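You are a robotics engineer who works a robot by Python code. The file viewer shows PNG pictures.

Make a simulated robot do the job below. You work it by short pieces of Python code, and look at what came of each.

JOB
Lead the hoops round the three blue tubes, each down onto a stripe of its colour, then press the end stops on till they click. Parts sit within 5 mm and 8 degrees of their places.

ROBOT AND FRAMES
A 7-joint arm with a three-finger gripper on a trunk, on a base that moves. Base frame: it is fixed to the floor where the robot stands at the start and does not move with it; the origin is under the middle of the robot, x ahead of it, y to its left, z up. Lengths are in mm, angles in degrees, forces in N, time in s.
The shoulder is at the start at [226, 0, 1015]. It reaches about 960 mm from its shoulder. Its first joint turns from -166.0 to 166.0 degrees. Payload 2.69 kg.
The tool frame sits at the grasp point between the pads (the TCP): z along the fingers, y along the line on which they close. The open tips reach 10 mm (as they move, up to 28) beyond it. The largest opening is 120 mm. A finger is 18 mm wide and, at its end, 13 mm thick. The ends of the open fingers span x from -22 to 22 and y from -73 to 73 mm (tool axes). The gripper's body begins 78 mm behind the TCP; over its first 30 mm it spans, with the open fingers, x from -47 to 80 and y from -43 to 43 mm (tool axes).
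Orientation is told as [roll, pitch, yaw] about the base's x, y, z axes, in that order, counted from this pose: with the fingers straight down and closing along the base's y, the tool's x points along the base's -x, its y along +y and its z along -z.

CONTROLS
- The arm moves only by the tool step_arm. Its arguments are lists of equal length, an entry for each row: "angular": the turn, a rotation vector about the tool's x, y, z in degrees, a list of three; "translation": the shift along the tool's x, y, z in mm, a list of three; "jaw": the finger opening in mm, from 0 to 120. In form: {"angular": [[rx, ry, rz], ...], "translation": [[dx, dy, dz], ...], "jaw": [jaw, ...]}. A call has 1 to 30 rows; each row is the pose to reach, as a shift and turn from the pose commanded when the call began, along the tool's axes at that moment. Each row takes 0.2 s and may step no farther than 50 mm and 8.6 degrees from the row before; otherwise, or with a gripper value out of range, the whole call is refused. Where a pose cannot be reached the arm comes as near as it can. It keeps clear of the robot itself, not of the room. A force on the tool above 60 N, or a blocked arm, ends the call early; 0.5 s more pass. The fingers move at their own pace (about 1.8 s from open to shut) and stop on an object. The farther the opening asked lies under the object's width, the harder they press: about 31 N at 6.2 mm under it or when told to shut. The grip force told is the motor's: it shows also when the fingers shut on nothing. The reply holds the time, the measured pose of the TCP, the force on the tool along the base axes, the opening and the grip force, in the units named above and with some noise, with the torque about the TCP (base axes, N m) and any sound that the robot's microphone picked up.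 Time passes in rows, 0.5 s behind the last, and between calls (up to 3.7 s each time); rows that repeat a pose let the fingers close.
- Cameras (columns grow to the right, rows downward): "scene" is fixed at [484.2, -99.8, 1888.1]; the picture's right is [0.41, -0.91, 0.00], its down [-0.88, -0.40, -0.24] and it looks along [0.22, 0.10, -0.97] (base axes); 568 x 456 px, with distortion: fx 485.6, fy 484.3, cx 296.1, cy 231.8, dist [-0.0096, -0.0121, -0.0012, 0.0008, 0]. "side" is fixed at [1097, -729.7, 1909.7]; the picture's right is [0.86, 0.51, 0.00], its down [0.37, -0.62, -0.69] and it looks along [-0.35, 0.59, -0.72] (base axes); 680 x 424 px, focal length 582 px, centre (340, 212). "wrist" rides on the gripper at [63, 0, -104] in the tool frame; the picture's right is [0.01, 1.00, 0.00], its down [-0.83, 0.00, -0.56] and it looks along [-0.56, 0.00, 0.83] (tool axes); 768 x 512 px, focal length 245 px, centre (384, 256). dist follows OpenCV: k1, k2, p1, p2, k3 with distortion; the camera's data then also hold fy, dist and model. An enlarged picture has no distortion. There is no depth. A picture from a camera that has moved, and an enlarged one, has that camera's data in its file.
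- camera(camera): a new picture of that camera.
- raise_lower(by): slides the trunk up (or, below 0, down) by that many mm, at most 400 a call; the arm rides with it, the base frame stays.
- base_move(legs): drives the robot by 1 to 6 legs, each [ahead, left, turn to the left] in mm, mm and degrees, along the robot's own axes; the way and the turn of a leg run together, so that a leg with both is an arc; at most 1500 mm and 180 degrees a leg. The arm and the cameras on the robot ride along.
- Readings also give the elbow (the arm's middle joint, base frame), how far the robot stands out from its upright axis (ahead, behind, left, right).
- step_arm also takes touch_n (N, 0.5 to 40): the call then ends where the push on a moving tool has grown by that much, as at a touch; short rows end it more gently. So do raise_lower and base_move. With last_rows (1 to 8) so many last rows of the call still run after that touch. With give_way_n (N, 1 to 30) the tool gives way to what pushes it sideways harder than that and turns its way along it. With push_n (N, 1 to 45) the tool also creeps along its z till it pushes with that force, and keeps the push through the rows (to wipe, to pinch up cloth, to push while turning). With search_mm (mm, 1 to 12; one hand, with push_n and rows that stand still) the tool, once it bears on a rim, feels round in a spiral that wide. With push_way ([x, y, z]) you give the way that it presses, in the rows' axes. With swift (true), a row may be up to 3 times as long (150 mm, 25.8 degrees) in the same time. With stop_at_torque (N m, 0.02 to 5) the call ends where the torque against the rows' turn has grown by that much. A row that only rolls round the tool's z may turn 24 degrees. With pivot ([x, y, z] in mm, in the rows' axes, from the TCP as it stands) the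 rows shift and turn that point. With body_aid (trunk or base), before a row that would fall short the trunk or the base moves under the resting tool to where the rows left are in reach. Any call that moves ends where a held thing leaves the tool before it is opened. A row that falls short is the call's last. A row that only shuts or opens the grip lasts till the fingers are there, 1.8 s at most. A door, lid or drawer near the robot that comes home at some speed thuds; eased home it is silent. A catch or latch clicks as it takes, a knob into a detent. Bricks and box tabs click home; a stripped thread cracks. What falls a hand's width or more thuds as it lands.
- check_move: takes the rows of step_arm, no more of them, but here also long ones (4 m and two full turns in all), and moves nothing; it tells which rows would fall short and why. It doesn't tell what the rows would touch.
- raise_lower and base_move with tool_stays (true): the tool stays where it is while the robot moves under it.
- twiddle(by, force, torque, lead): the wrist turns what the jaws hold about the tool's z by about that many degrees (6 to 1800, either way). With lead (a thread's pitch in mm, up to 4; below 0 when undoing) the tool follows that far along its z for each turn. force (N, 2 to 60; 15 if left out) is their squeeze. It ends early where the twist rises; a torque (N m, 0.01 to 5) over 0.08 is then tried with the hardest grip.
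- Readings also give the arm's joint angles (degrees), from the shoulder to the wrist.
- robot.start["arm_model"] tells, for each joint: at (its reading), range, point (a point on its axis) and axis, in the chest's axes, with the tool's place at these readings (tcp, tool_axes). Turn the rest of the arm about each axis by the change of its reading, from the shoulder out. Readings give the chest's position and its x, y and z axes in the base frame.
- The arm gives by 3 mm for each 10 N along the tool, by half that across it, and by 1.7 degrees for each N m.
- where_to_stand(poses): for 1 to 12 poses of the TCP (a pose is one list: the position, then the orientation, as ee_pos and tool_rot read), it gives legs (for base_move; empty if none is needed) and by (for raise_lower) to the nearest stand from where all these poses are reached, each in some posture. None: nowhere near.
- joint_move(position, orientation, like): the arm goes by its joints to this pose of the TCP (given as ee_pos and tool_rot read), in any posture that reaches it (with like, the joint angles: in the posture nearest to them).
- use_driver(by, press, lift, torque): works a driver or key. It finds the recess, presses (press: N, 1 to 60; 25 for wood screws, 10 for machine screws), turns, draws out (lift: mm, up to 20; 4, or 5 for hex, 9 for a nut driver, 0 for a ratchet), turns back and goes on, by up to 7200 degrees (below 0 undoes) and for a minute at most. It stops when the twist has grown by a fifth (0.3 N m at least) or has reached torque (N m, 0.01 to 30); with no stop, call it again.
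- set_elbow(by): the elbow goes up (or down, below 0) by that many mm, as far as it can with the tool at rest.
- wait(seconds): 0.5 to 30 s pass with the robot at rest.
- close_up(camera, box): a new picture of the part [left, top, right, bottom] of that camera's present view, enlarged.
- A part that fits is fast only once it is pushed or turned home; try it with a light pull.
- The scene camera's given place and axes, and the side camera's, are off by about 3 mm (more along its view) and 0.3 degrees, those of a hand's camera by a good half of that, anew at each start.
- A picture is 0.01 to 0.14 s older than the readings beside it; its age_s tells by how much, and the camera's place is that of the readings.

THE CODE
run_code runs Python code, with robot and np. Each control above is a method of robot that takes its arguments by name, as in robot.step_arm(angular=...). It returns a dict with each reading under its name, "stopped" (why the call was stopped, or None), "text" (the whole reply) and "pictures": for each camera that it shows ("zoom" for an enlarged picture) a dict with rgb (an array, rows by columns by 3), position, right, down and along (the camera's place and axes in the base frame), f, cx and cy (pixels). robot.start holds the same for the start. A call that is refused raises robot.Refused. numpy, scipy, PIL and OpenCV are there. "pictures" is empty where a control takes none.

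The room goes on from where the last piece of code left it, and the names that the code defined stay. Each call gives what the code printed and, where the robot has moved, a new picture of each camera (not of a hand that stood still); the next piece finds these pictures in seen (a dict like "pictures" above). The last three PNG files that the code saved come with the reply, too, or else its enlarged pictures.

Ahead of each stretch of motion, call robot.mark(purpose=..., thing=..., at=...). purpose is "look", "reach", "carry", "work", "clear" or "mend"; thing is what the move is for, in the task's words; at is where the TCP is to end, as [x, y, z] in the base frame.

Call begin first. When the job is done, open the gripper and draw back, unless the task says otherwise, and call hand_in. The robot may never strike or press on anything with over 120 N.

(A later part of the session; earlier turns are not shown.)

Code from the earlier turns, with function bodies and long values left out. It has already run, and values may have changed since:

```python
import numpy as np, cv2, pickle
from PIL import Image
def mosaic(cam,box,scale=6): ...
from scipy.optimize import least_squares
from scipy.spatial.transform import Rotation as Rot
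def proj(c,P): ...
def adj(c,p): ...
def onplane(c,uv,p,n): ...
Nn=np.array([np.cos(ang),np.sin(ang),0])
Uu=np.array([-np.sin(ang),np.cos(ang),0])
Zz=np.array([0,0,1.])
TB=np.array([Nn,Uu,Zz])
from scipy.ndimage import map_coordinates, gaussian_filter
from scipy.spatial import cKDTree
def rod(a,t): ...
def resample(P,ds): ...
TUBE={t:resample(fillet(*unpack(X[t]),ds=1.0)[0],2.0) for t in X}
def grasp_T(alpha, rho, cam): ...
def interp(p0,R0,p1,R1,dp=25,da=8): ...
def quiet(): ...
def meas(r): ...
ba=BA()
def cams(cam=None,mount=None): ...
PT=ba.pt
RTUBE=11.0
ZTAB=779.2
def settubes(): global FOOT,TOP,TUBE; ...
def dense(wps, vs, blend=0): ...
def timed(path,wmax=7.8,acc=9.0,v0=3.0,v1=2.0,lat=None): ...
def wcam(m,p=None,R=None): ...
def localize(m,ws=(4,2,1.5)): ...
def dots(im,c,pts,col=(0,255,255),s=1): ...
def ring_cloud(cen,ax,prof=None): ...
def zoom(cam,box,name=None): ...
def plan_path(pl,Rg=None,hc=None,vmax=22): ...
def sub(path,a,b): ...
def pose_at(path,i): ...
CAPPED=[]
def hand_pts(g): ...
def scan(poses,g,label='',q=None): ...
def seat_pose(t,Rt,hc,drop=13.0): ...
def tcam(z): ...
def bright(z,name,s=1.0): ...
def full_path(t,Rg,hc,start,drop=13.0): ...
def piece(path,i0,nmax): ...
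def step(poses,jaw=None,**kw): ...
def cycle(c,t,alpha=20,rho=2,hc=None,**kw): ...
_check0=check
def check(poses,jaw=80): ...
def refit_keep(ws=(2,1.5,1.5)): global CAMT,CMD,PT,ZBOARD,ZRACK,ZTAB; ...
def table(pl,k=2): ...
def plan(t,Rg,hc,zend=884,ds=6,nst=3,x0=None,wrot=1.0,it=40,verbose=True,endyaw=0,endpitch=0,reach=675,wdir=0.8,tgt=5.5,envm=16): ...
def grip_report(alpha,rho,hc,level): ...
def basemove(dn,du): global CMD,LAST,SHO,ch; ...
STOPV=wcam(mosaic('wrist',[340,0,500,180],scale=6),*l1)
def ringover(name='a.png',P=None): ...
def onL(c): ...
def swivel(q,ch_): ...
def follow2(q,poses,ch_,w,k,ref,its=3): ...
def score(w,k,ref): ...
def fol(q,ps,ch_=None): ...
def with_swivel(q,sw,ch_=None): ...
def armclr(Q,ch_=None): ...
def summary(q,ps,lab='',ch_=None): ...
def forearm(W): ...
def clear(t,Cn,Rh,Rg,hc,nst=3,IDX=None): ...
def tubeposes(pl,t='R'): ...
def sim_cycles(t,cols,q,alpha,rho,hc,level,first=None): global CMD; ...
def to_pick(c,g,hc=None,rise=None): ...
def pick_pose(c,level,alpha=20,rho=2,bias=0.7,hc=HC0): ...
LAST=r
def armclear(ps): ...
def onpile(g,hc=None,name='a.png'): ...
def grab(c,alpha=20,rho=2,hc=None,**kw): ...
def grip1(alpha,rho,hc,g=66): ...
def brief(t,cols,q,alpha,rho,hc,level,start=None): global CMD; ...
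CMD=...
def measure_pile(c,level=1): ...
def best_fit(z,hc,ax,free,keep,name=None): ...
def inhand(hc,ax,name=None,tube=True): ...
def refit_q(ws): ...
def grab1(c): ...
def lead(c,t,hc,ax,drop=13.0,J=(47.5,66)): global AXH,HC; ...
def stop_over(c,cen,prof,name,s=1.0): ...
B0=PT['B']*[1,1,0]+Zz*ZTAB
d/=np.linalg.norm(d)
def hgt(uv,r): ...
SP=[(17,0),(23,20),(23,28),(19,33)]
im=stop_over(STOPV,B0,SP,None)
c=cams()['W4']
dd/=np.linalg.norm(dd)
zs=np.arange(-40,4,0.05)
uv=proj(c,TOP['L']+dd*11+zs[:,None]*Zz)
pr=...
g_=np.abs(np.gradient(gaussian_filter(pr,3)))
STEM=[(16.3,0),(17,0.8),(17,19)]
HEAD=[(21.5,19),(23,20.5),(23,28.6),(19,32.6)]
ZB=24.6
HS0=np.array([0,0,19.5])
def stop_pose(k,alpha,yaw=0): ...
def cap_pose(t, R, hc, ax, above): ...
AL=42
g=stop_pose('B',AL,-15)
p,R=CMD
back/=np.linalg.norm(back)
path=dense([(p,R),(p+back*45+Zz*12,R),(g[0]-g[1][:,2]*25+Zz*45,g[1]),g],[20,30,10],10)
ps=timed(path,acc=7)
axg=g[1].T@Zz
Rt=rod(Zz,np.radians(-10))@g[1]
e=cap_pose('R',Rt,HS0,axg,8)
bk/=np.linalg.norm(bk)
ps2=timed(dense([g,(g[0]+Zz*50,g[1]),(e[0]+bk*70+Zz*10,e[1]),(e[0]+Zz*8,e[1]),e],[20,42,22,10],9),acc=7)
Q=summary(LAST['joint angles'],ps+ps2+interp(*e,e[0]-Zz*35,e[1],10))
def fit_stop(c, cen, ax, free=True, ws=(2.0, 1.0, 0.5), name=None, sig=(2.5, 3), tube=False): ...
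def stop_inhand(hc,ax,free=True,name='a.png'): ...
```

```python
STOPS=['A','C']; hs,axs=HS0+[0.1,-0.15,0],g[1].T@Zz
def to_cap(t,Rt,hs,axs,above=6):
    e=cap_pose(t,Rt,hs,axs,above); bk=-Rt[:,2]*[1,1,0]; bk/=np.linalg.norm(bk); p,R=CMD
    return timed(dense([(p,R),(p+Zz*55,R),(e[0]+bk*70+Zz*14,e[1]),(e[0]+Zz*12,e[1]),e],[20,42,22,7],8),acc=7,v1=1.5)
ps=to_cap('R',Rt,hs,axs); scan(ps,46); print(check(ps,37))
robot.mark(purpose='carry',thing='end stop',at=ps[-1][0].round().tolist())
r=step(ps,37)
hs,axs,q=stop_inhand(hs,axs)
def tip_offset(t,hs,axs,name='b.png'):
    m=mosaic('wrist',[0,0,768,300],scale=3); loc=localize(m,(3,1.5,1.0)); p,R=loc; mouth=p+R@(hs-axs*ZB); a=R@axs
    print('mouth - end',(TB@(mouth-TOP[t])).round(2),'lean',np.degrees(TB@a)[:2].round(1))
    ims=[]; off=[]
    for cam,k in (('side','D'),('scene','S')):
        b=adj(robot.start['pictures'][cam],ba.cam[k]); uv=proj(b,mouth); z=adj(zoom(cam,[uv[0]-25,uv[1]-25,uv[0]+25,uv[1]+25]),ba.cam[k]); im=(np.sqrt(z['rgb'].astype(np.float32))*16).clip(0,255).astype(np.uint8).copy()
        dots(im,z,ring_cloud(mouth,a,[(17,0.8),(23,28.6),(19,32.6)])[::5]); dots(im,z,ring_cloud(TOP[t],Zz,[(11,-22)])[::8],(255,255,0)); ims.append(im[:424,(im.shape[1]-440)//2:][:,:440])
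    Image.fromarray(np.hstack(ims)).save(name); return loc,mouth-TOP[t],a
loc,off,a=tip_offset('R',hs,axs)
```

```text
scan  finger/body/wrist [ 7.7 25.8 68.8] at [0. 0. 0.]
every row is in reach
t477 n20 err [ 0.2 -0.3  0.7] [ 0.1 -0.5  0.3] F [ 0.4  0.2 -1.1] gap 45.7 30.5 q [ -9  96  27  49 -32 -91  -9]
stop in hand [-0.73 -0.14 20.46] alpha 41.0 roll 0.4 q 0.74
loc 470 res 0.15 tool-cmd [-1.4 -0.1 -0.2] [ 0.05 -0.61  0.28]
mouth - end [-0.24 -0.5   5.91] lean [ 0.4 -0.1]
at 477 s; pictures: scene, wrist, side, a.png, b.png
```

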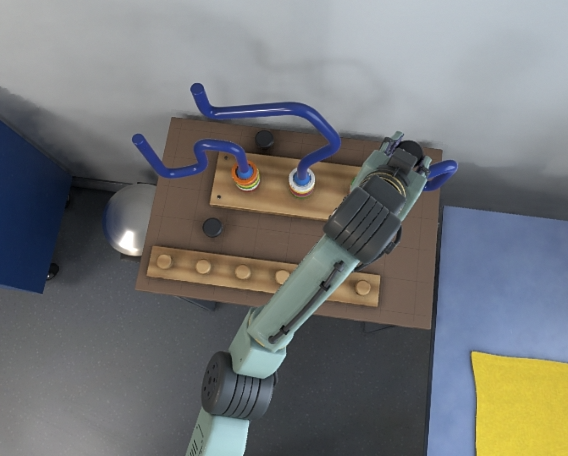

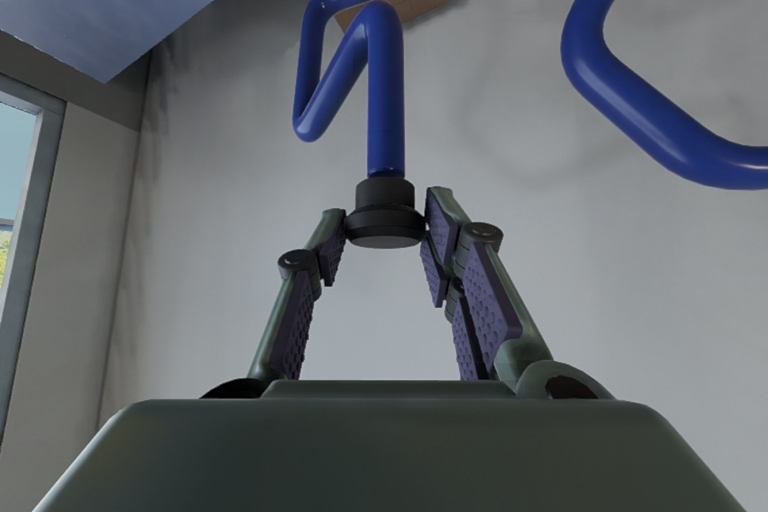

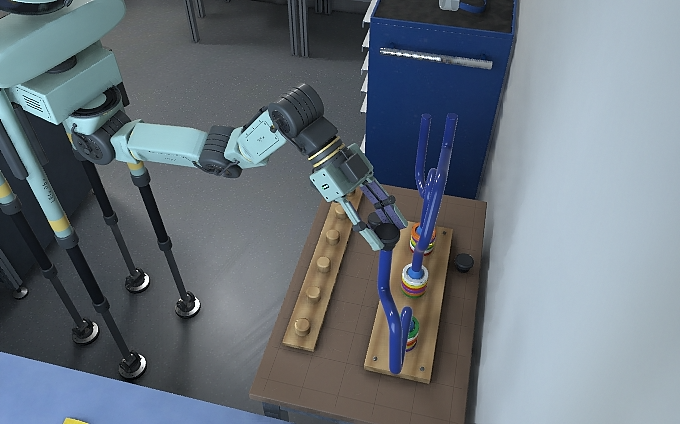

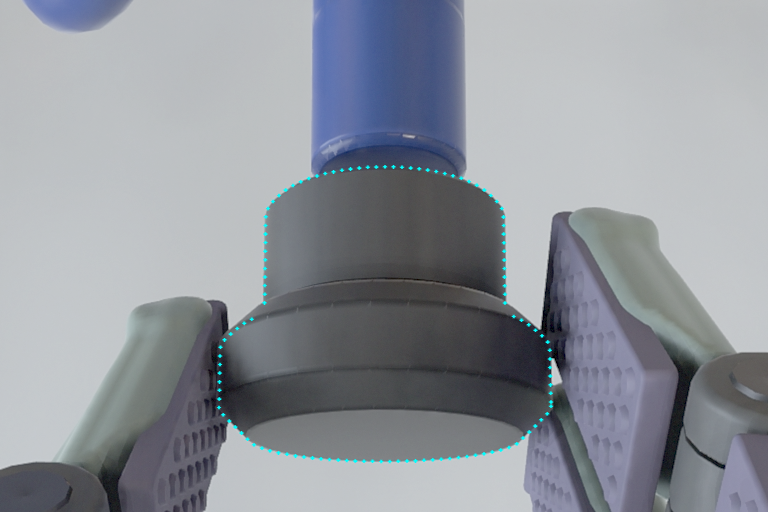

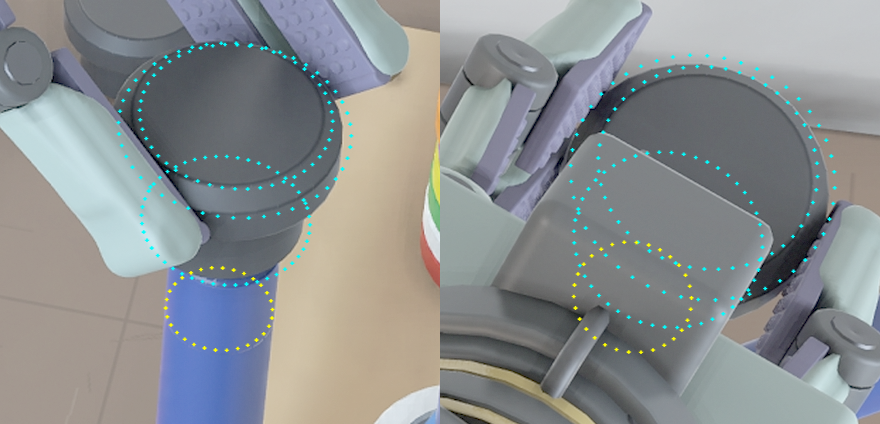

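```python
RS=1.0
def fit_stop3(cs_,cen,ax,ws=(2.0,1.0,0.6,0.5),fixscale=False,name='b.png'):
    global RS
    ims=[cv2.GaussianBlur(np.sqrt(c['rgb'].astype(np.float32))*16,(0,0),1.0) for c in cs_]; pm=[c['f']/((cen-c['position'])@c['along']) for c in cs_]
    e1=np.cross(ax,[0.3,0.9,0.1]); e1/=np.linalg.norm(e1); e2=np.cross(ax,e1); x=np.r_[np.zeros(5),(RS-1)*100]
    def pose(x):
        a=ax+np.radians(x[3])*e1+np.radians(x[4])*e2; return cen+x[:3],a/np.linalg.norm(a)
    def clouds(x,c):
        h,a=pose(x); s=1+x[5]/100; return [proj(c,ring_cloud(h-a*ZB,a,[(r_*s,z_) for r_,z_ in pr])) for pr in (STEM,HEAD,HEAD[-1:])]
    def outline(x,c,pxmm):
        hs_=[cv2.convexHull(p.astype(np.float32)) for p in clouds(x,c)]; out=[]
        for i in (0,1,2):
            hull=hs_[i][:,0].astype(float); hull=resample(np.c_[np.vstack([hull,hull[:1]]),np.zeros(len(hull)+1)],pxmm*0.7)[:-1,:2]
            tg=np.roll(hull,-1,0)-np.roll(hull,1,0); nr=np.c_[tg[:,1],-tg[:,0]]/np.linalg.norm(tg,axis=1,keepdims=True); nr*=np.sign(((hull-hull.mean(0))*nr).sum(1))[:,None]
            if i<2: k=np.array([cv2.pointPolygonTest(hs_[1-i],(float(p[0]),float(p[1])),True)<-1.0*pxmm for p in hull])
            else: k=np.array([cv2.pointPolygonTest(hs_[1],(float(p[0]),float(p[1])),True)>2.5*pxmm for p in hull])
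            out.append((hull[k],nr[k]))
        return out
    for w in ws:
        DD=[]
        for c,im,pxmm in zip(cs_,ims,pm):
            D=[]
            for hull,nr in outline(x,c,pxmm):
                if len(hull)<3: D.append((np.zeros((0,2)),np.zeros((0,2)))); continue
                a=np.arange(-w*pxmm-2,w*pxmm+2.01,0.5); xy=(hull[:,None]+a[None,:,None]*nr[:,None]).astype(np.float32)
                pr=cv2.remap(im,xy[...,0],xy[...,1],cv2.INTER_LINEAR,borderMode=cv2.BORDER_REPLICATE); g_=gaussian_filter(np.linalg.norm(np.gradient(pr,axis=1),axis=2),(0.8,0.5)); j=g_.argmax(1)
                ok=(g_.max(1)>1.0)&(j>0)&(j<len(a)-1); D.append(((hull+a[j][:,None]*nr)[ok],nr[ok]))
            DD.append(D)
        def rs(x): return np.concatenate([((P@n_.T).max(0)-(ed*n_).sum(1))/pxmm/0.25 for c,D,pxmm in zip(cs_,DD,pm) for P,(ed,n_) in zip(clouds(x,c),D)]+[x[:3]/3,x[3:5]/1.5,[(x[5]-(RS-1)*100)/(0.01 if fixscale else 2)]])
        s=least_squares(rs,x,loss='cauchy'); x=s.x
    RS=1+x[5]/100; o=[]
    for c,pxmm in zip(cs_,pm):
        im=(np.sqrt(c['rgb'].astype(np.float32))*16).clip(0,255).astype(np.uint8).copy()
        for hull,nr in outline(x,c,pxmm):
            for p in hull[::2]: cv2.circle(im,(int(round(p[0]*4)),int(round(p[1]*4))),5,(0,255,255),-1,cv2.LINE_AA,2)
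        u0=proj(c,cen-ax*8).astype(int); im=np.pad(im,((250,250),(250,250),(0,0)))[u0[1]+50:u0[1]+450,u0[0]+50:u0[0]+450]; o.append(im)
    Image.fromarray(np.hstack(o)).save(name); print('scale %.3f'%RS,'inliers %.2f'%(np.abs(s.fun[:-6])<1).mean()); return pose(x)
def views3(P,loc):
    out=[wcam(zoom('wrist',(290,135,480,261)),*loc)]
    for cam,k in (('side','D'),('scene','S')):
        b=adj(robot.start['pictures'][cam],ba.cam[k]); uv=proj(b,P); out.append(adj(zoom(cam,[uv[0]-35,uv[1]-35,uv[0]+35,uv[1]+35]),ba.cam[k]))
    return out
cen=loc[0]+loc[1]@(hs-1.7*np.array([-0.46,0,0.89])); cen,a=fit_stop3(views3(cen,loc),cen,loc[1]@axs)
hs,axs=(cen-loc[0])@loc[1],a@loc[1]; off=cen-a*ZB-TOP['R']; print(hs,'mouth - end',TB@off,'lean',np.degrees(TB@a)[:2])
```

```text
scale 0.988 inliers 0.60
[ 0.39 -0.11 18.97] mouth - end [-1.68  0.24  6.07] lean [-0.13  0.08]
at 477 s; pictures: b.png
```

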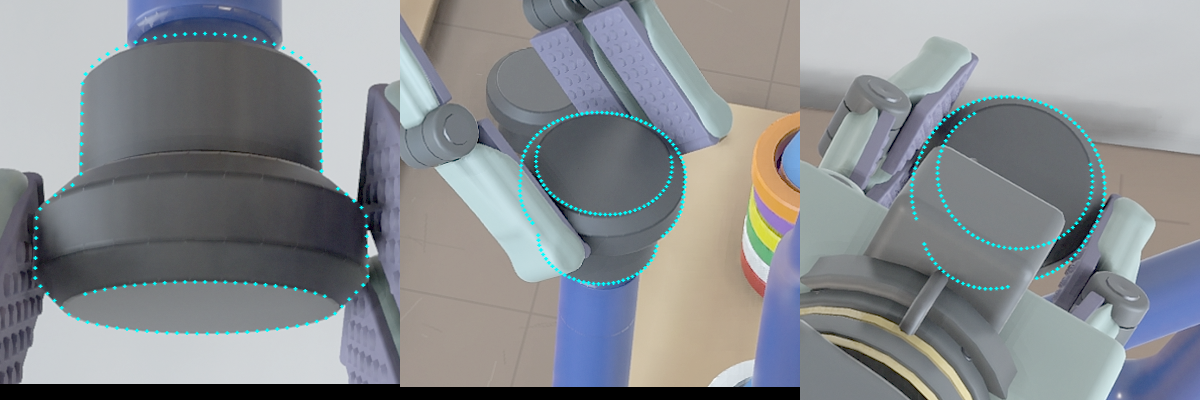

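```python
c0=list(CMD); p1_=c0[0]-off*[1,1,0]
zs=[-1,-2.5,-4,-5.5,-7,-8.5,-10,-12,-14,-16,-18,-20,-21.5,-23,-24.5,-26,-27.5,-29,-30]
robot.mark(purpose='work',thing='end stop',at=(p1_-Zz*29).round().tolist())
r=step([(p1_+Zz*z_,c0[1]) for z_ in zs],37,touch_n=7,show=False); print(r['text'].split('joint angles')[0]); print([l for l in r['text'].split('\n')[13:]])
print('moved',TB@(meas(r)[0]-p1_)); zoom('wrist',(290,100,480,261),'a.png')
```

```text
STOPPED stopped in row 17: the force on the tool changed by as much as was asked; the commanded pose now lies on the row's line, as far along as the tool got
t481 n19 err [0. 0. 0.] [0. 0. 0.] F [ 1.  -0.4  1.2] gap 45.7 30.4 q [-11  93  28  54 -33 -90 -10]  heard: snap stopped in row 17: the force on the tool changed by as much as was asked; the commanded pose now lies on the row's line, as far along as the tool got
time: 481.2
ee_pos: [822.5, -131.7, 1161.8]
tool_rot: [0.4, -48.6, -8.5]
contact_force: [1.1, -0.1, 1.2]
moment: [-0.01, 0.02, 0.01]
finger_gap: 45.7
gripper_force: 30.4

['chest position: [-56.0, -71.8, 1017.3]', 'chest axes: [[1.0, -0.001, 0.0], [0.001, 1.0, 0.0], [0.0, 0.0, 1.0]]', 'heard: snap', "stopped in row 17: the force on the tool changed by as much as was asked; the commanded pose now lies on the row's line, as far along as the tool got"]
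moved [ -0.34  -0.05 -21.49]
at 481 s; pictures: scene, wrist, side, a.png
```

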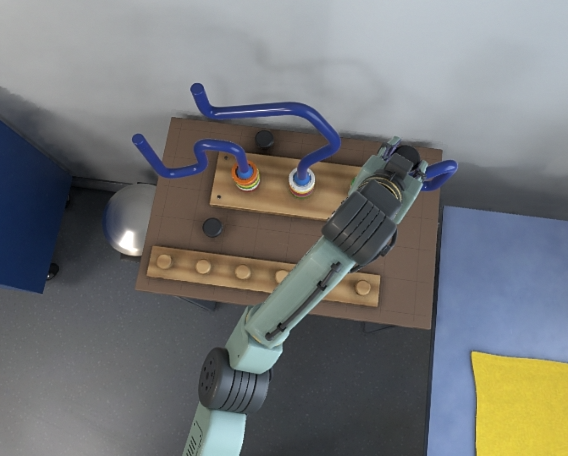

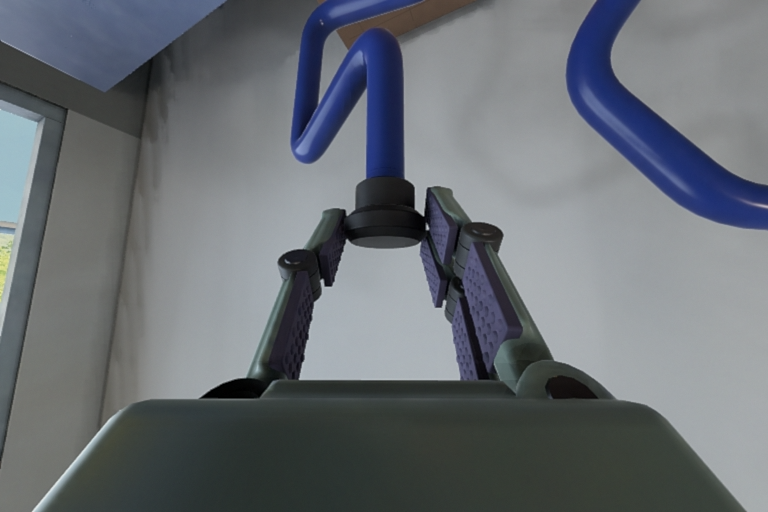

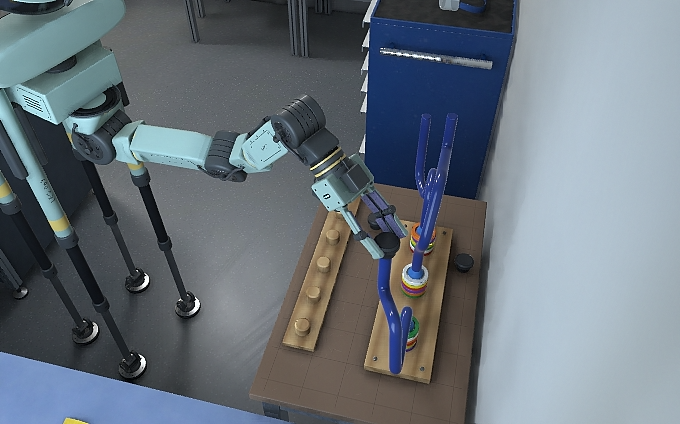

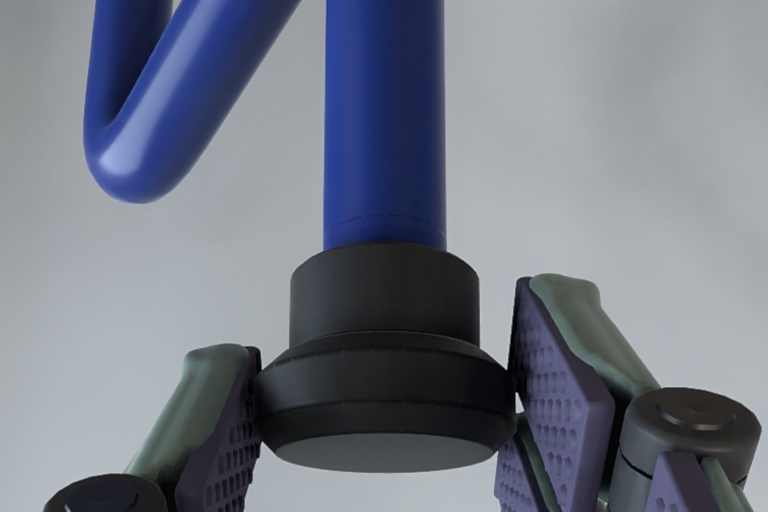

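```python
def zof(r): return meas(r)[0][2]
z0=zof(LAST); c0=list(CMD)
r=step([(c0[0]-Zz*z_,c0[1]) for z_ in (1.2,2.4,3.6,4.8,6,7.2,8.4,9.6)],37,touch_n=18); print('dz',zof(r)-z0,r['contact_force'])
zoom('wrist',(290,100,480,261),'a.png')
```

```text
t483 n8 err [-0.2  0.2  9.4] [-0.3 -0.5 -0.2] F [ 7.  -2.7 16.3] gap 45.7 30.8 q [-11  92  28  55 -33 -90 -11]
dz -0.20000000000004547 [7.5, -0.6, 16.3]
at 483 s; pictures: scene, wrist, side, a.png
```

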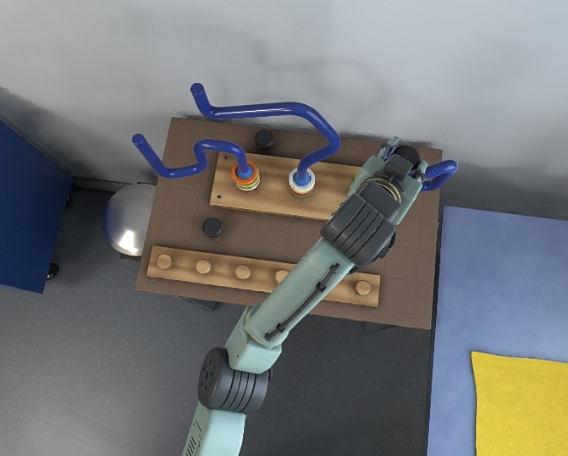

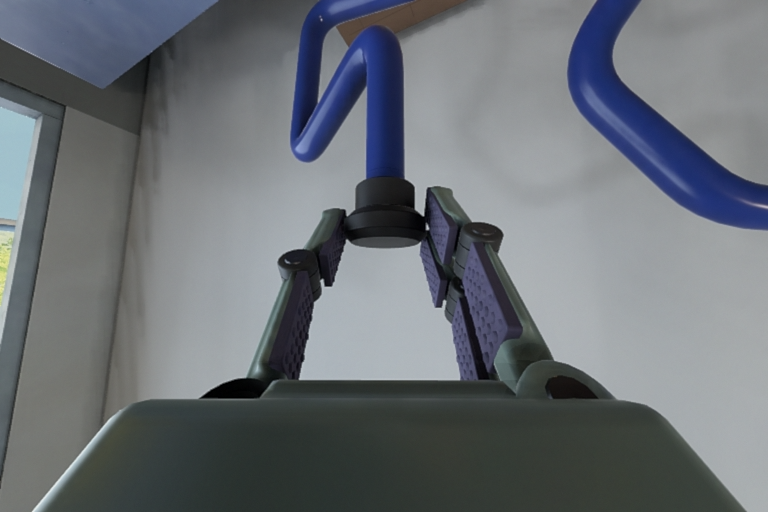

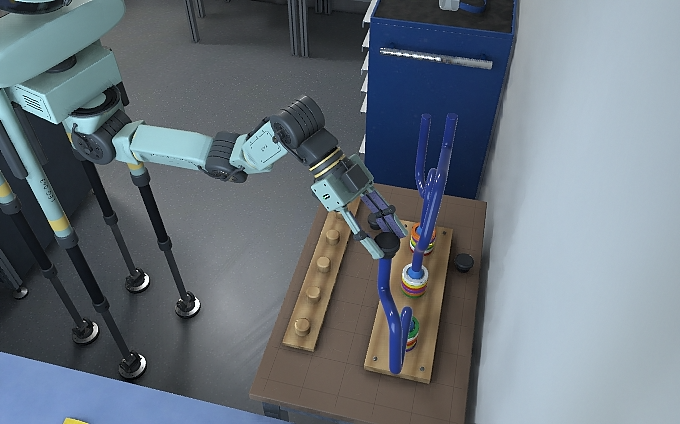

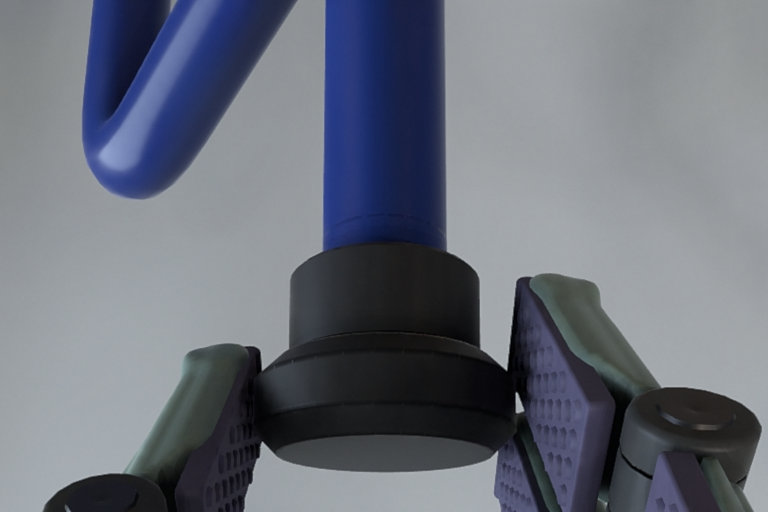

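```python
r=step([(c0[0]+Zz*z_,c0[1]) for z_ in (-6,-2.5,0,1.2,2.4,3.2,3.2,3.2)],37); print('dz',zof(r)-z0,r['contact_force'],r.get('mean force'))
zoom('wrist',(290,100,480,261),'a.png')
```

```text
t485 n8 err [ 0.2  0.  -3.1] [ 0.2  0.8 -0.1] F [-3.4  0.5 -4.5] gap 45.7 30.1 q [-10  94  28  52 -33 -90 -10]
dz 0.10000000000013642 [-3.4, -0.5, -4.5] [-3.21, -0.14, -5.52]
at 485 s; pictures: scene, wrist, side, a.png
```

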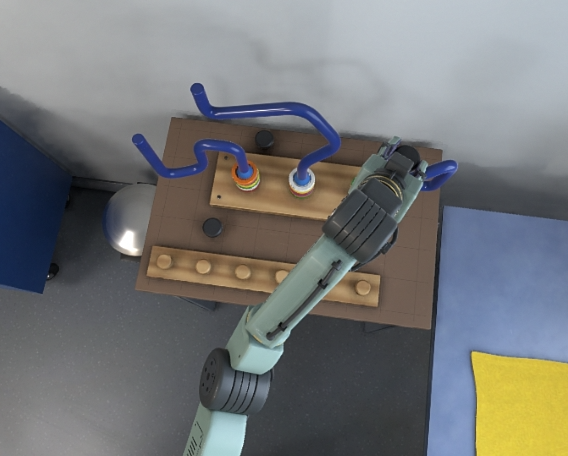

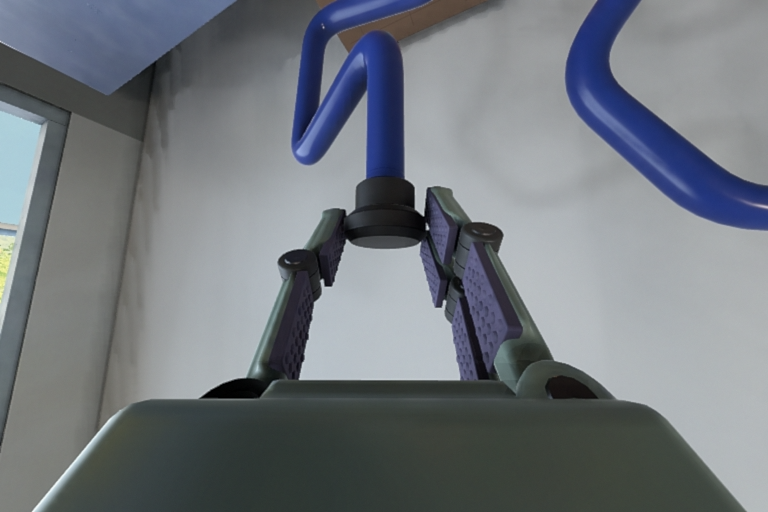

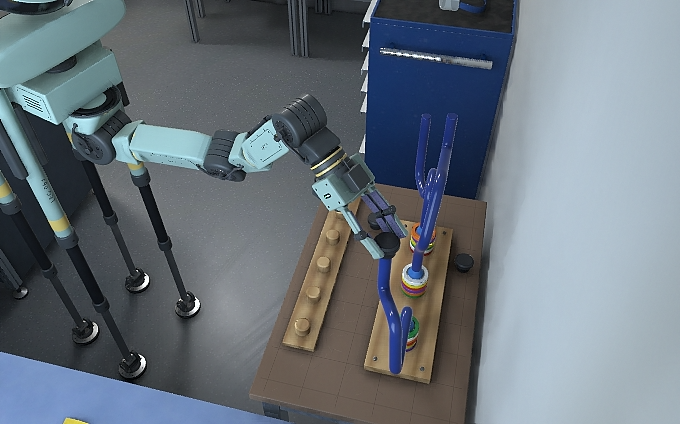

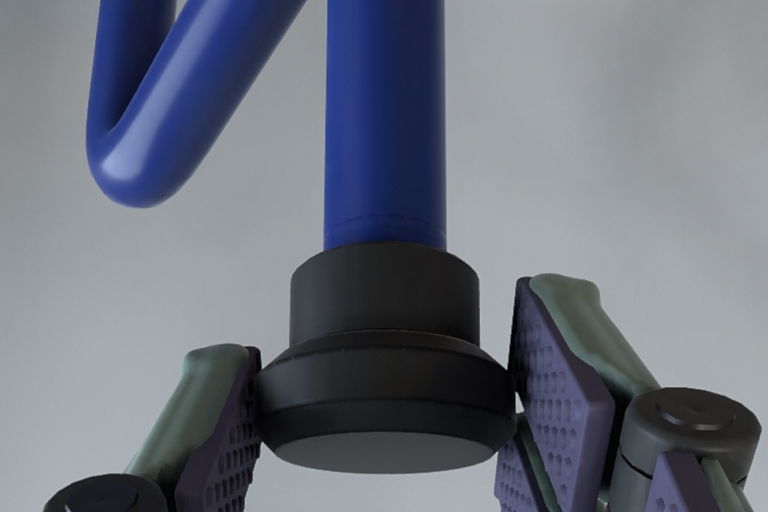

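```python
robot.mark(purpose='clear',thing='end stop',at=c0[0].round().tolist())
step([(c0[0]+Zz*1.0,c0[1]),tuple(c0),tuple(c0)],[37,37,66]); CAPPED.append('R')
def envd_caps(Q): return None
m=mosaic('wrist',[0,0,768,300],scale=3); loc=localize(m,(4,2,1.0)); CMD=list(loc)
STEM=[(16.1,0.7),(16.8,1.5),(16.8,19)]; HEAD=[(21.3,19),(22.75,20.5),(22.75,28.6),(18.8,32.6)]; RS=1.0
AL=40; g=stop_pose('A',AL,6); p,R=CMD; back=-R[:,2]*[1,1,0]; back/=np.linalg.norm(back)
ps=timed(dense([(p,R),(p+back*60+Zz*8,R),(g[0]+Zz*170-Nn*25-Uu*60,g[1]),(g[0]-g[1][:,2]*12+Zz*45,g[1]),g],[22,42,35,10],14),acc=7); scan(ps,66)
axg=g[1].T@Zz; sv=list(CMD); CMD=list(g); ps2=to_cap('M',g[1],HS0,axg); scan(ps2[2:],46); CMD=sv
Q=summary(LAST['joint angles'],ps+ps2); print(len(ps),Q[len(ps)-1].round(),Q[-1].round()); print(_check0((ps+ps2)[1::2],66)); quiet()
```

```text
t486 n3 err [ 0.1 -0.   0.2] [ 0.1  0.2 -0.2] F [-0.5  0.6 -1.4] gap 66.2 0.0 q [-10  93  28  53 -33 -90 -10]
loc 518 res 0.19 tool-cmd [-0.6 -0.1 -1. ] [ 0.19  0.26 -0.19]
scan  finger/body/wrist [ 3.6 15.9 61.1] at [0.99 0.99 0.99]
scan  finger/body/wrist [ 0.5 17.3 66.8] at [0.02 0.   0.  ]
 err 0.000 margin [111  19 110  31 130   5 147] min|q6| 85 step 9.0 swivel [-32 -29 -22 -20 -26 -28] -28 clr 114
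24 [-53.  35.  37. 109. -12. -87. -16.] [-29. 104.  25.  34. -25. -85.  -9.]
every row is in reach
at 486 s; pictures: scene, wrist, side, q.png
```

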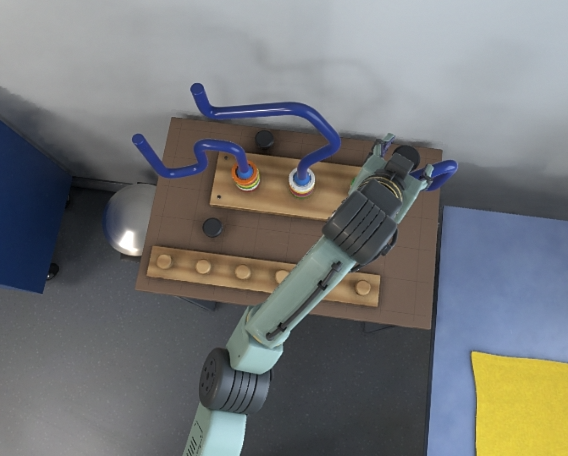

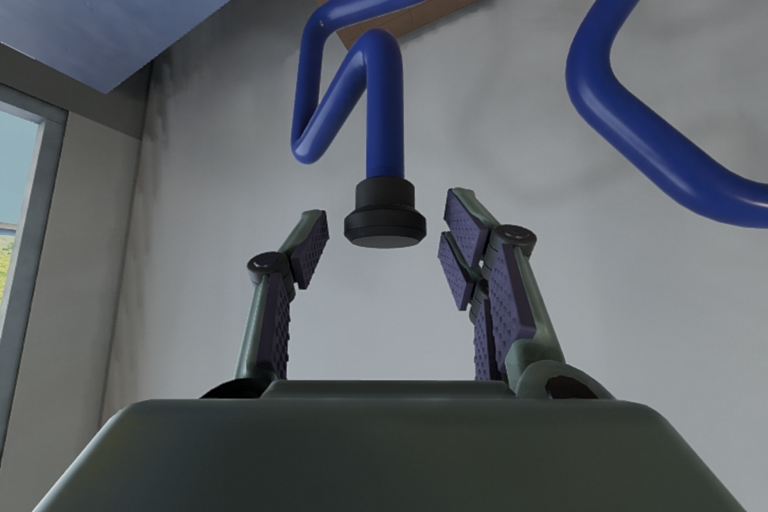

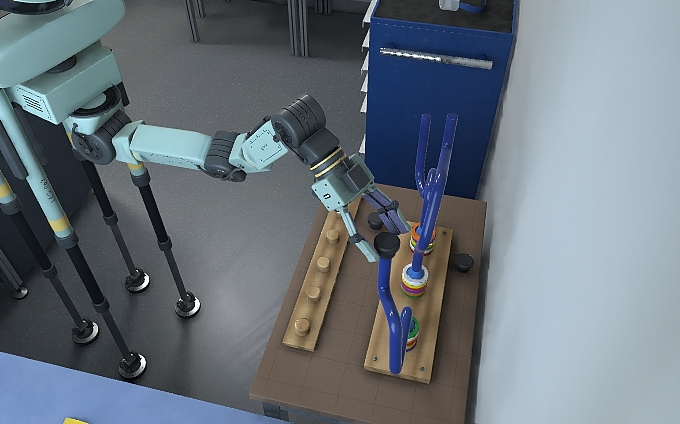

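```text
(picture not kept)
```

```python
import inspect
check(ps,66)
robot.mark(purpose='reach',thing='end stop',at=[float(x) for x in g[0]])
r=step(ps+[g,g],[66]*(len(ps)+1)+[37])
STOPS=['C']
```

```text
t492 n26 err [-1.3 -0.4 -0.9] [-0.2  0.2  0.1] F [-0.5  0.2 -0.2] gap 45.5 29.9 q [-52  34  36 109 -11 -87 -15]
at 492 s; pictures: scene, wrist, side
```

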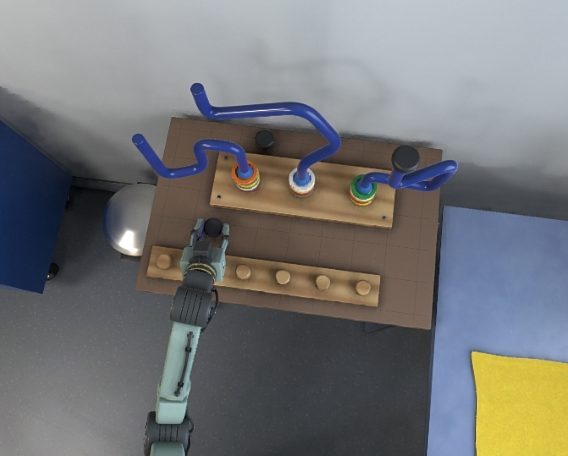

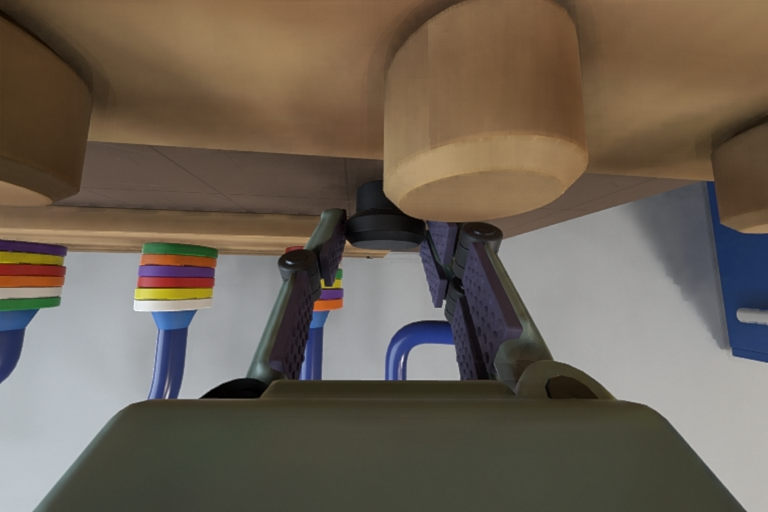

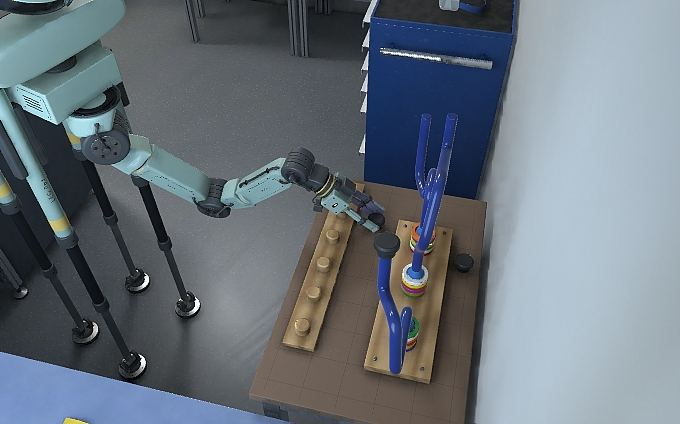

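```python
axg=g[1].T@Zz
hs,axs=HS0.copy(),axg.copy()
ps=to_cap('M',g[1],hs,axs)
scan(ps,46); check(ps,37)
print(len(ps))
for p in ps[::3]: print((TB@p[0]).round(0))
# clearance of the held stop itself from the tubes
A_=np.vstack([TUBE[t] for t in TUBE]); tr_=cKDTree(A_)
prev=tuple(CMD); allp=[]
for p in ps: allp+=interp(*prev,*p,6,3); prev=p
dd_=[tr_.query(p+R@hs)[0]-RTUBE-23 for p,R in allp]; print(np.round(dd_[::4]))
z=zoom('wrist',(290,135,480,261),'a.png')
```

```text
scan  finger/body/wrist [ 7.6 16.7 66.1] at [0. 0. 0.]
20
[671.  -4. 821.]
[671.  -5. 871.]
[690.  -9. 959.]
[ 716.  -15. 1080.]
[ 740.  -20. 1193.]
[ 787.  -18. 1225.]
[ 816.  -15. 1215.]
[104.  95.  88.  82.  78.  76.  74.  72.  68.  62.  62.  68.  70.  62.  57.  52.  48.  44.  45.  36.  22.  11.  -1.]
at 492 s; pictures: scene, wrist, side, a.png
```

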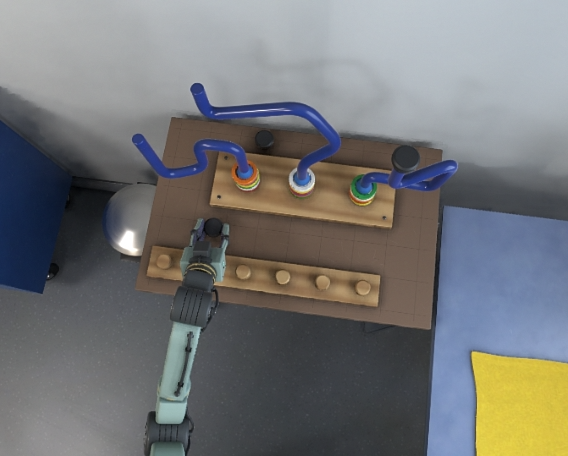

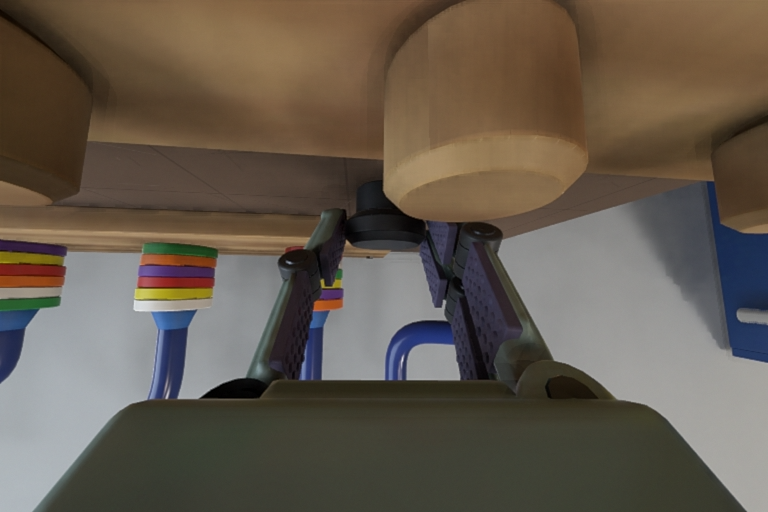

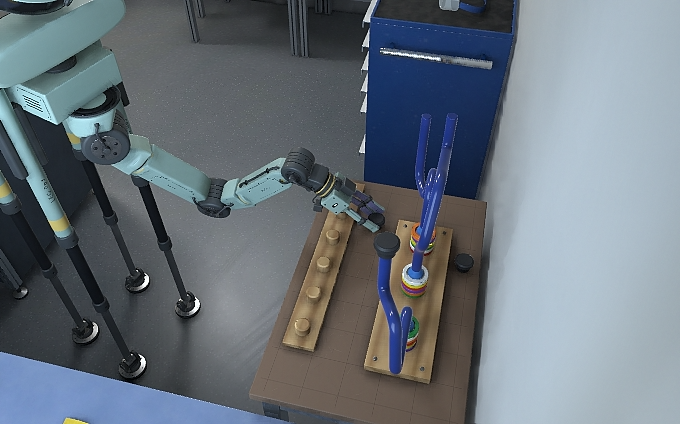

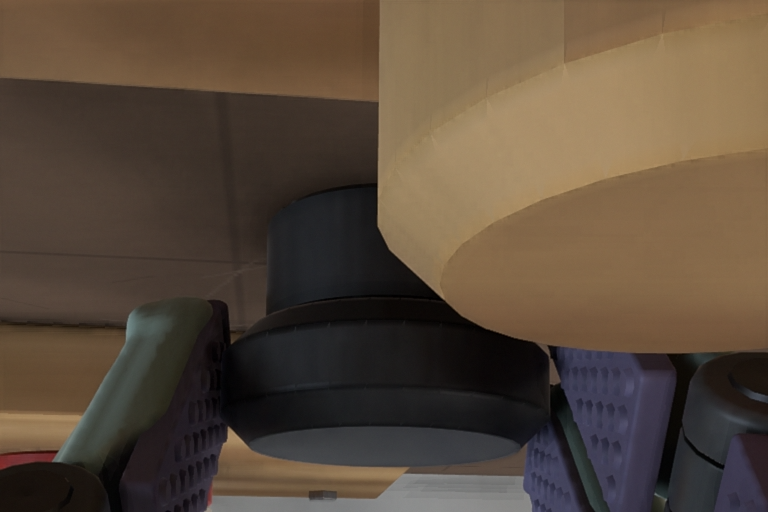

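```python
robot.mark(purpose='carry',thing='end stop',at=[float(x) for x in ps[-1][0]])
r=step(ps,37)
hs,axs,q_=stop_inhand(hs,axs)
loc,off,a=tip_offset('M',hs,axs)
cen=loc[0]+loc[1]@hs
cen,a=fit_stop3(views3(cen,loc),cen,loc[1]@axs)
off=cen-a*ZB-TOP['M']; print('off',(TB@off).round(2),'lean',np.degrees(TB@a)[:2].round(1), 'loc-cmd',(TB@(loc[0]-CMD[0])).round(2))
```

```text
t497 n20 err [ 0.3  1.6 -0.6] [-0.2  0.1  0.2] F [-0.   0.6 -0.1] gap 45.5 30.5 q [-29 103  23  35 -23 -85  -9]
stop in hand [-1.69 -0.09 19.59] alpha 39.8 roll -0.1 q 0.88
loc 285 res 0.11 tool-cmd [ 0.4  1.  -2.3] [-0.3   0.14 -0.  ]
mouth - end [1.44 0.89 4.87] lean [0.3 0.2]
scale 1.005 inliers 0.78
off [1.56 0.86 4.85] lean [0.1 0.2] loc-cmd [ 0.44  1.01 -2.33]
at 497 s; pictures: scene, wrist, side, a.png, b.png
```

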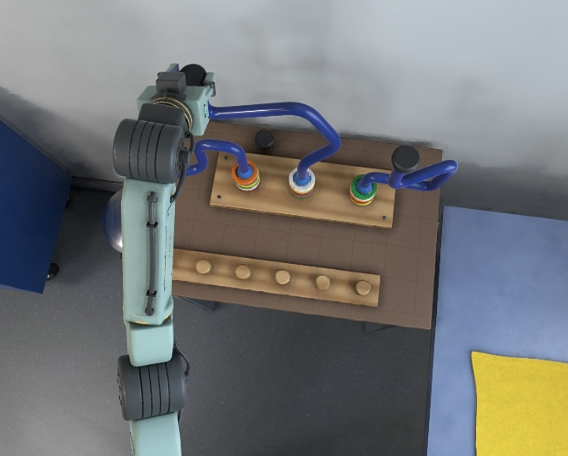

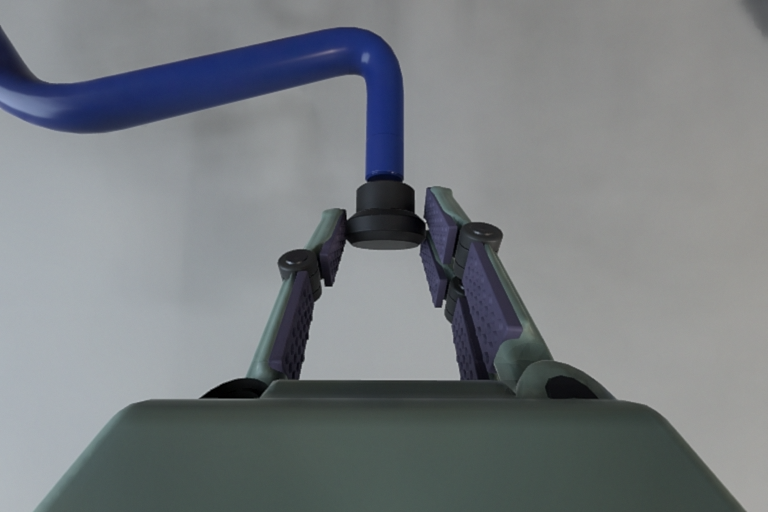

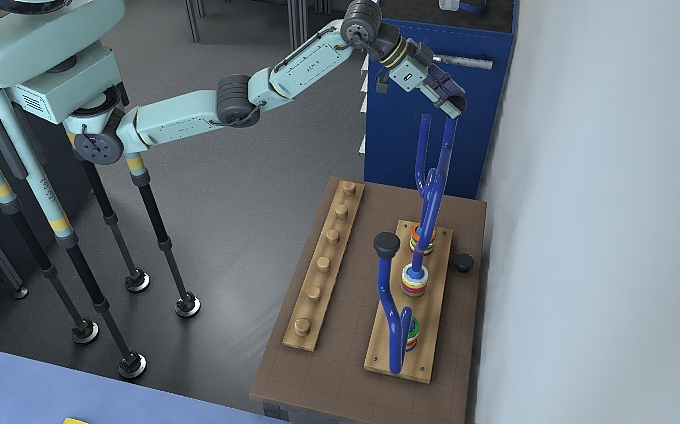

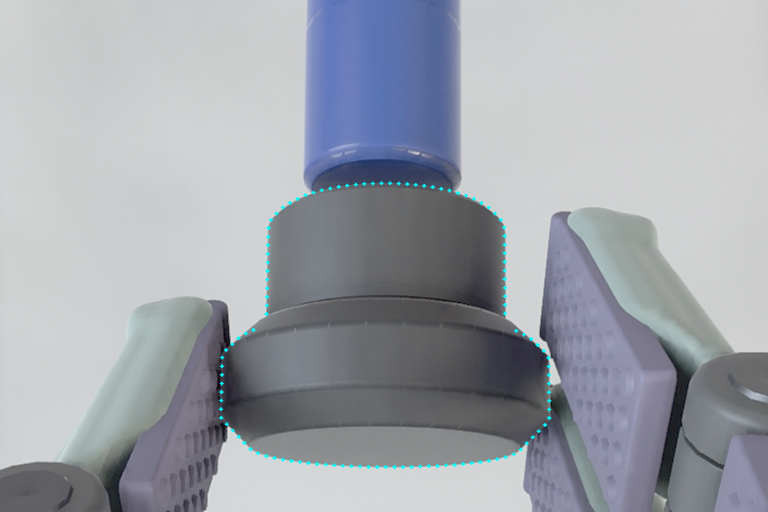

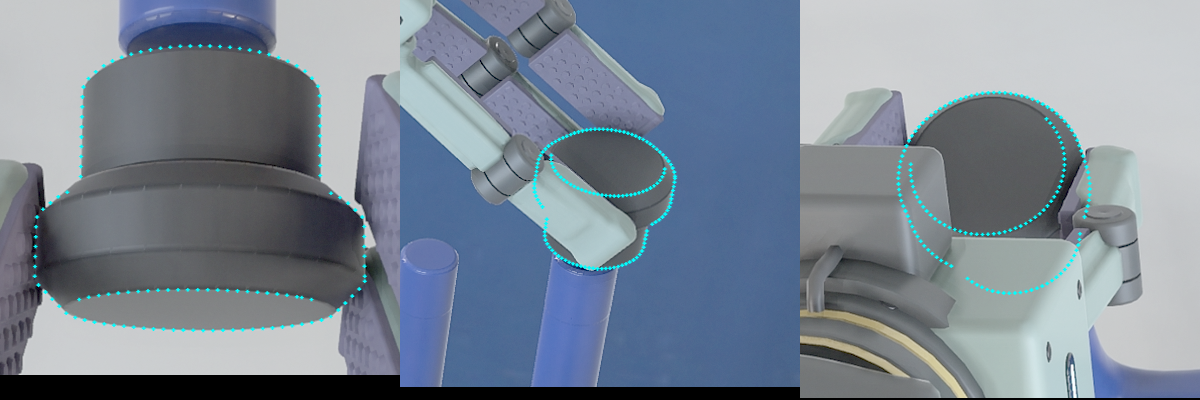

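```python
p0=CMD[0]-off*[1,1,0]; R0=CMD[1].copy()
zs=[1.0,2.5,4,5.5,7,9,11,13,15,17,19,20.5,22,23.5,25,26.5,28,29]
ps=[(p0-Zz*z,R0) for z in zs]
robot.mark(purpose='work',thing='end stop',at=[float(x) for x in p0-Zz*21])
m0=meas(LAST)[0].copy()
r=step(ps,37,touch_n=7)
print(r['text'])
print('travel',(TB@(meas(r)[0]-m0)).round(1))
z=zoom('wrist',(290,135,480,261),'a.png')
```

```text
STOPPED stopped in row 17: the force on the tool changed by as much as was asked; the commanded pose now lies on the row's line, as far along as the tool got
t501 n18 err [0. 0. 0.] [0. 0. 0.] F [1.5 0.5 1. ] gap 45.5 30.1 q [-30  98  23  43 -23 -87 -10]  heard: snap stopped in row 17: the force on the tool changed by as much as was asked; the commanded pose now lies on the row's line, as far along as the tool got
time: 500.6
ee_pos: [785.9, 220.0, 1190.6]
tool_rot: [-0.3, -50.1, 23.1]
contact_force: [1.3, 0.9, 1.0]
moment: [-0.01, -0.02, -0.03]
finger_gap: 45.5
gripper_force: 30.1
joint angles: [-30.5, 97.9, 22.8, 43.4, -22.6, -87.4, -10.5]
elbow: [353.9, 95.1, 1100.8]
joints allow a turn about the tool's z of: [190.0, -180.0]
trunk travel left (down, up): [-594.0, 19.0]
robot x, y, heading: [-178.5, -69.2, -0.1]
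stands out: [1005.0, 306.0, 338.0, 306.0]
chest position: [-55.3, -71.8, 1016.7]
chest axes: [[1.0, -0.0011, 0.0], [0.0011, 1.0, 0.0], [0.0, 0.0, 1.0]]
heard: snap
stopped in row 17: the force on the tool changed by as much as was asked; the commanded pose now lies on the row's line, as far along as the tool got
travel [ -0.9  -1.7 -20.9]
at 501 s; pictures: scene, wrist, side, a.png
```

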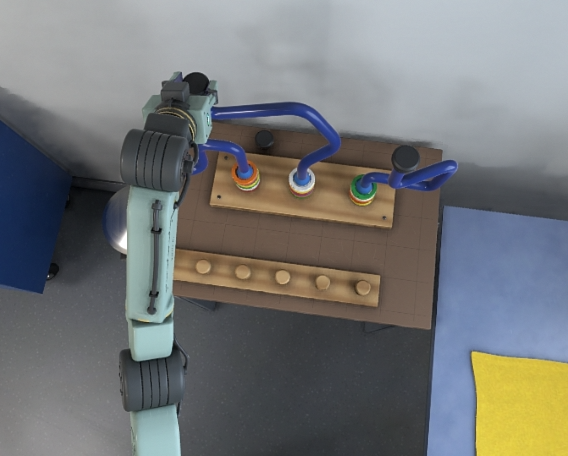

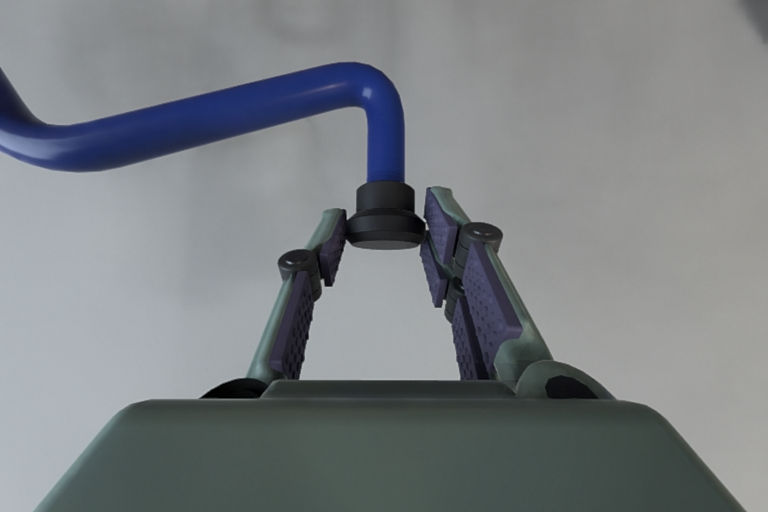

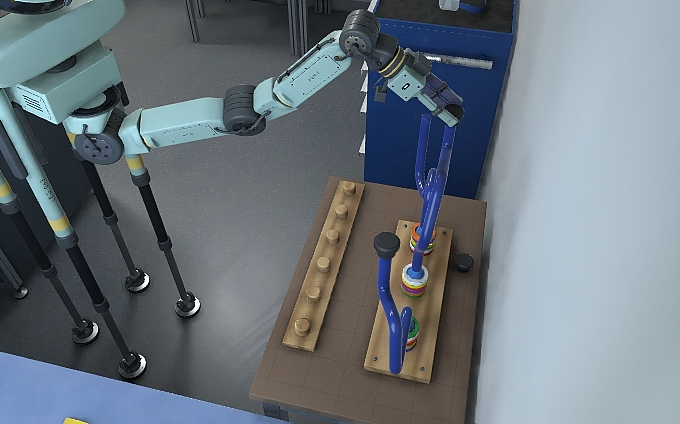

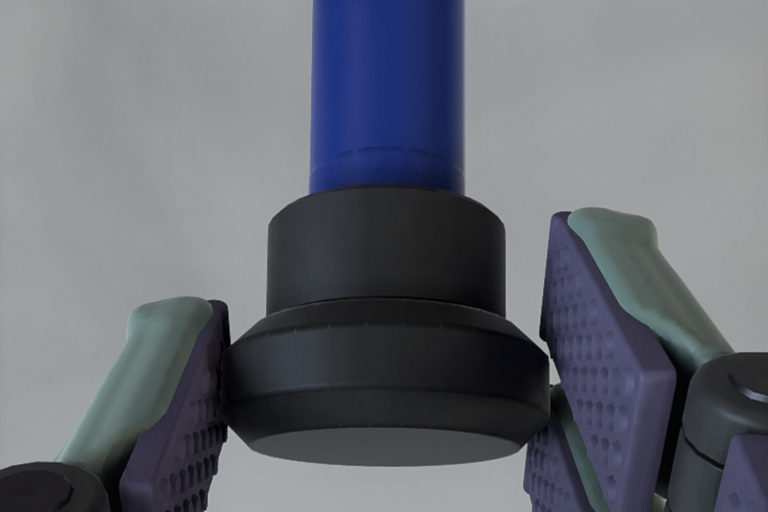

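```python
pn,Rn=CMD[0].copy(),CMD[1].copy(); m1=meas(LAST)[0].copy()
robot.mark(purpose='work',thing='end stop',at=[float(x) for x in pn+Zz*4])
r=step([(pn+Zz*2,Rn),(pn+Zz*4,Rn),(pn+Zz*4,Rn)],37)
print('travel',(TB@(meas(r)[0]-m1)).round(1), r['contact_force'])
z=zoom('wrist',(290,135,480,261),'a.png')
```

```text
t501 n3 err [ 0.3  0.  -3.7] [-0.1  0.8  0.1] F [-4.2  1.3 -7.5] gap 45.5 30.2 q [-30  99  23  41 -23 -88 -10]
travel [0.3 0.  0.3] [-4.4, 0.0, -7.5]
at 501 s; pictures: scene, wrist, side, a.png
```

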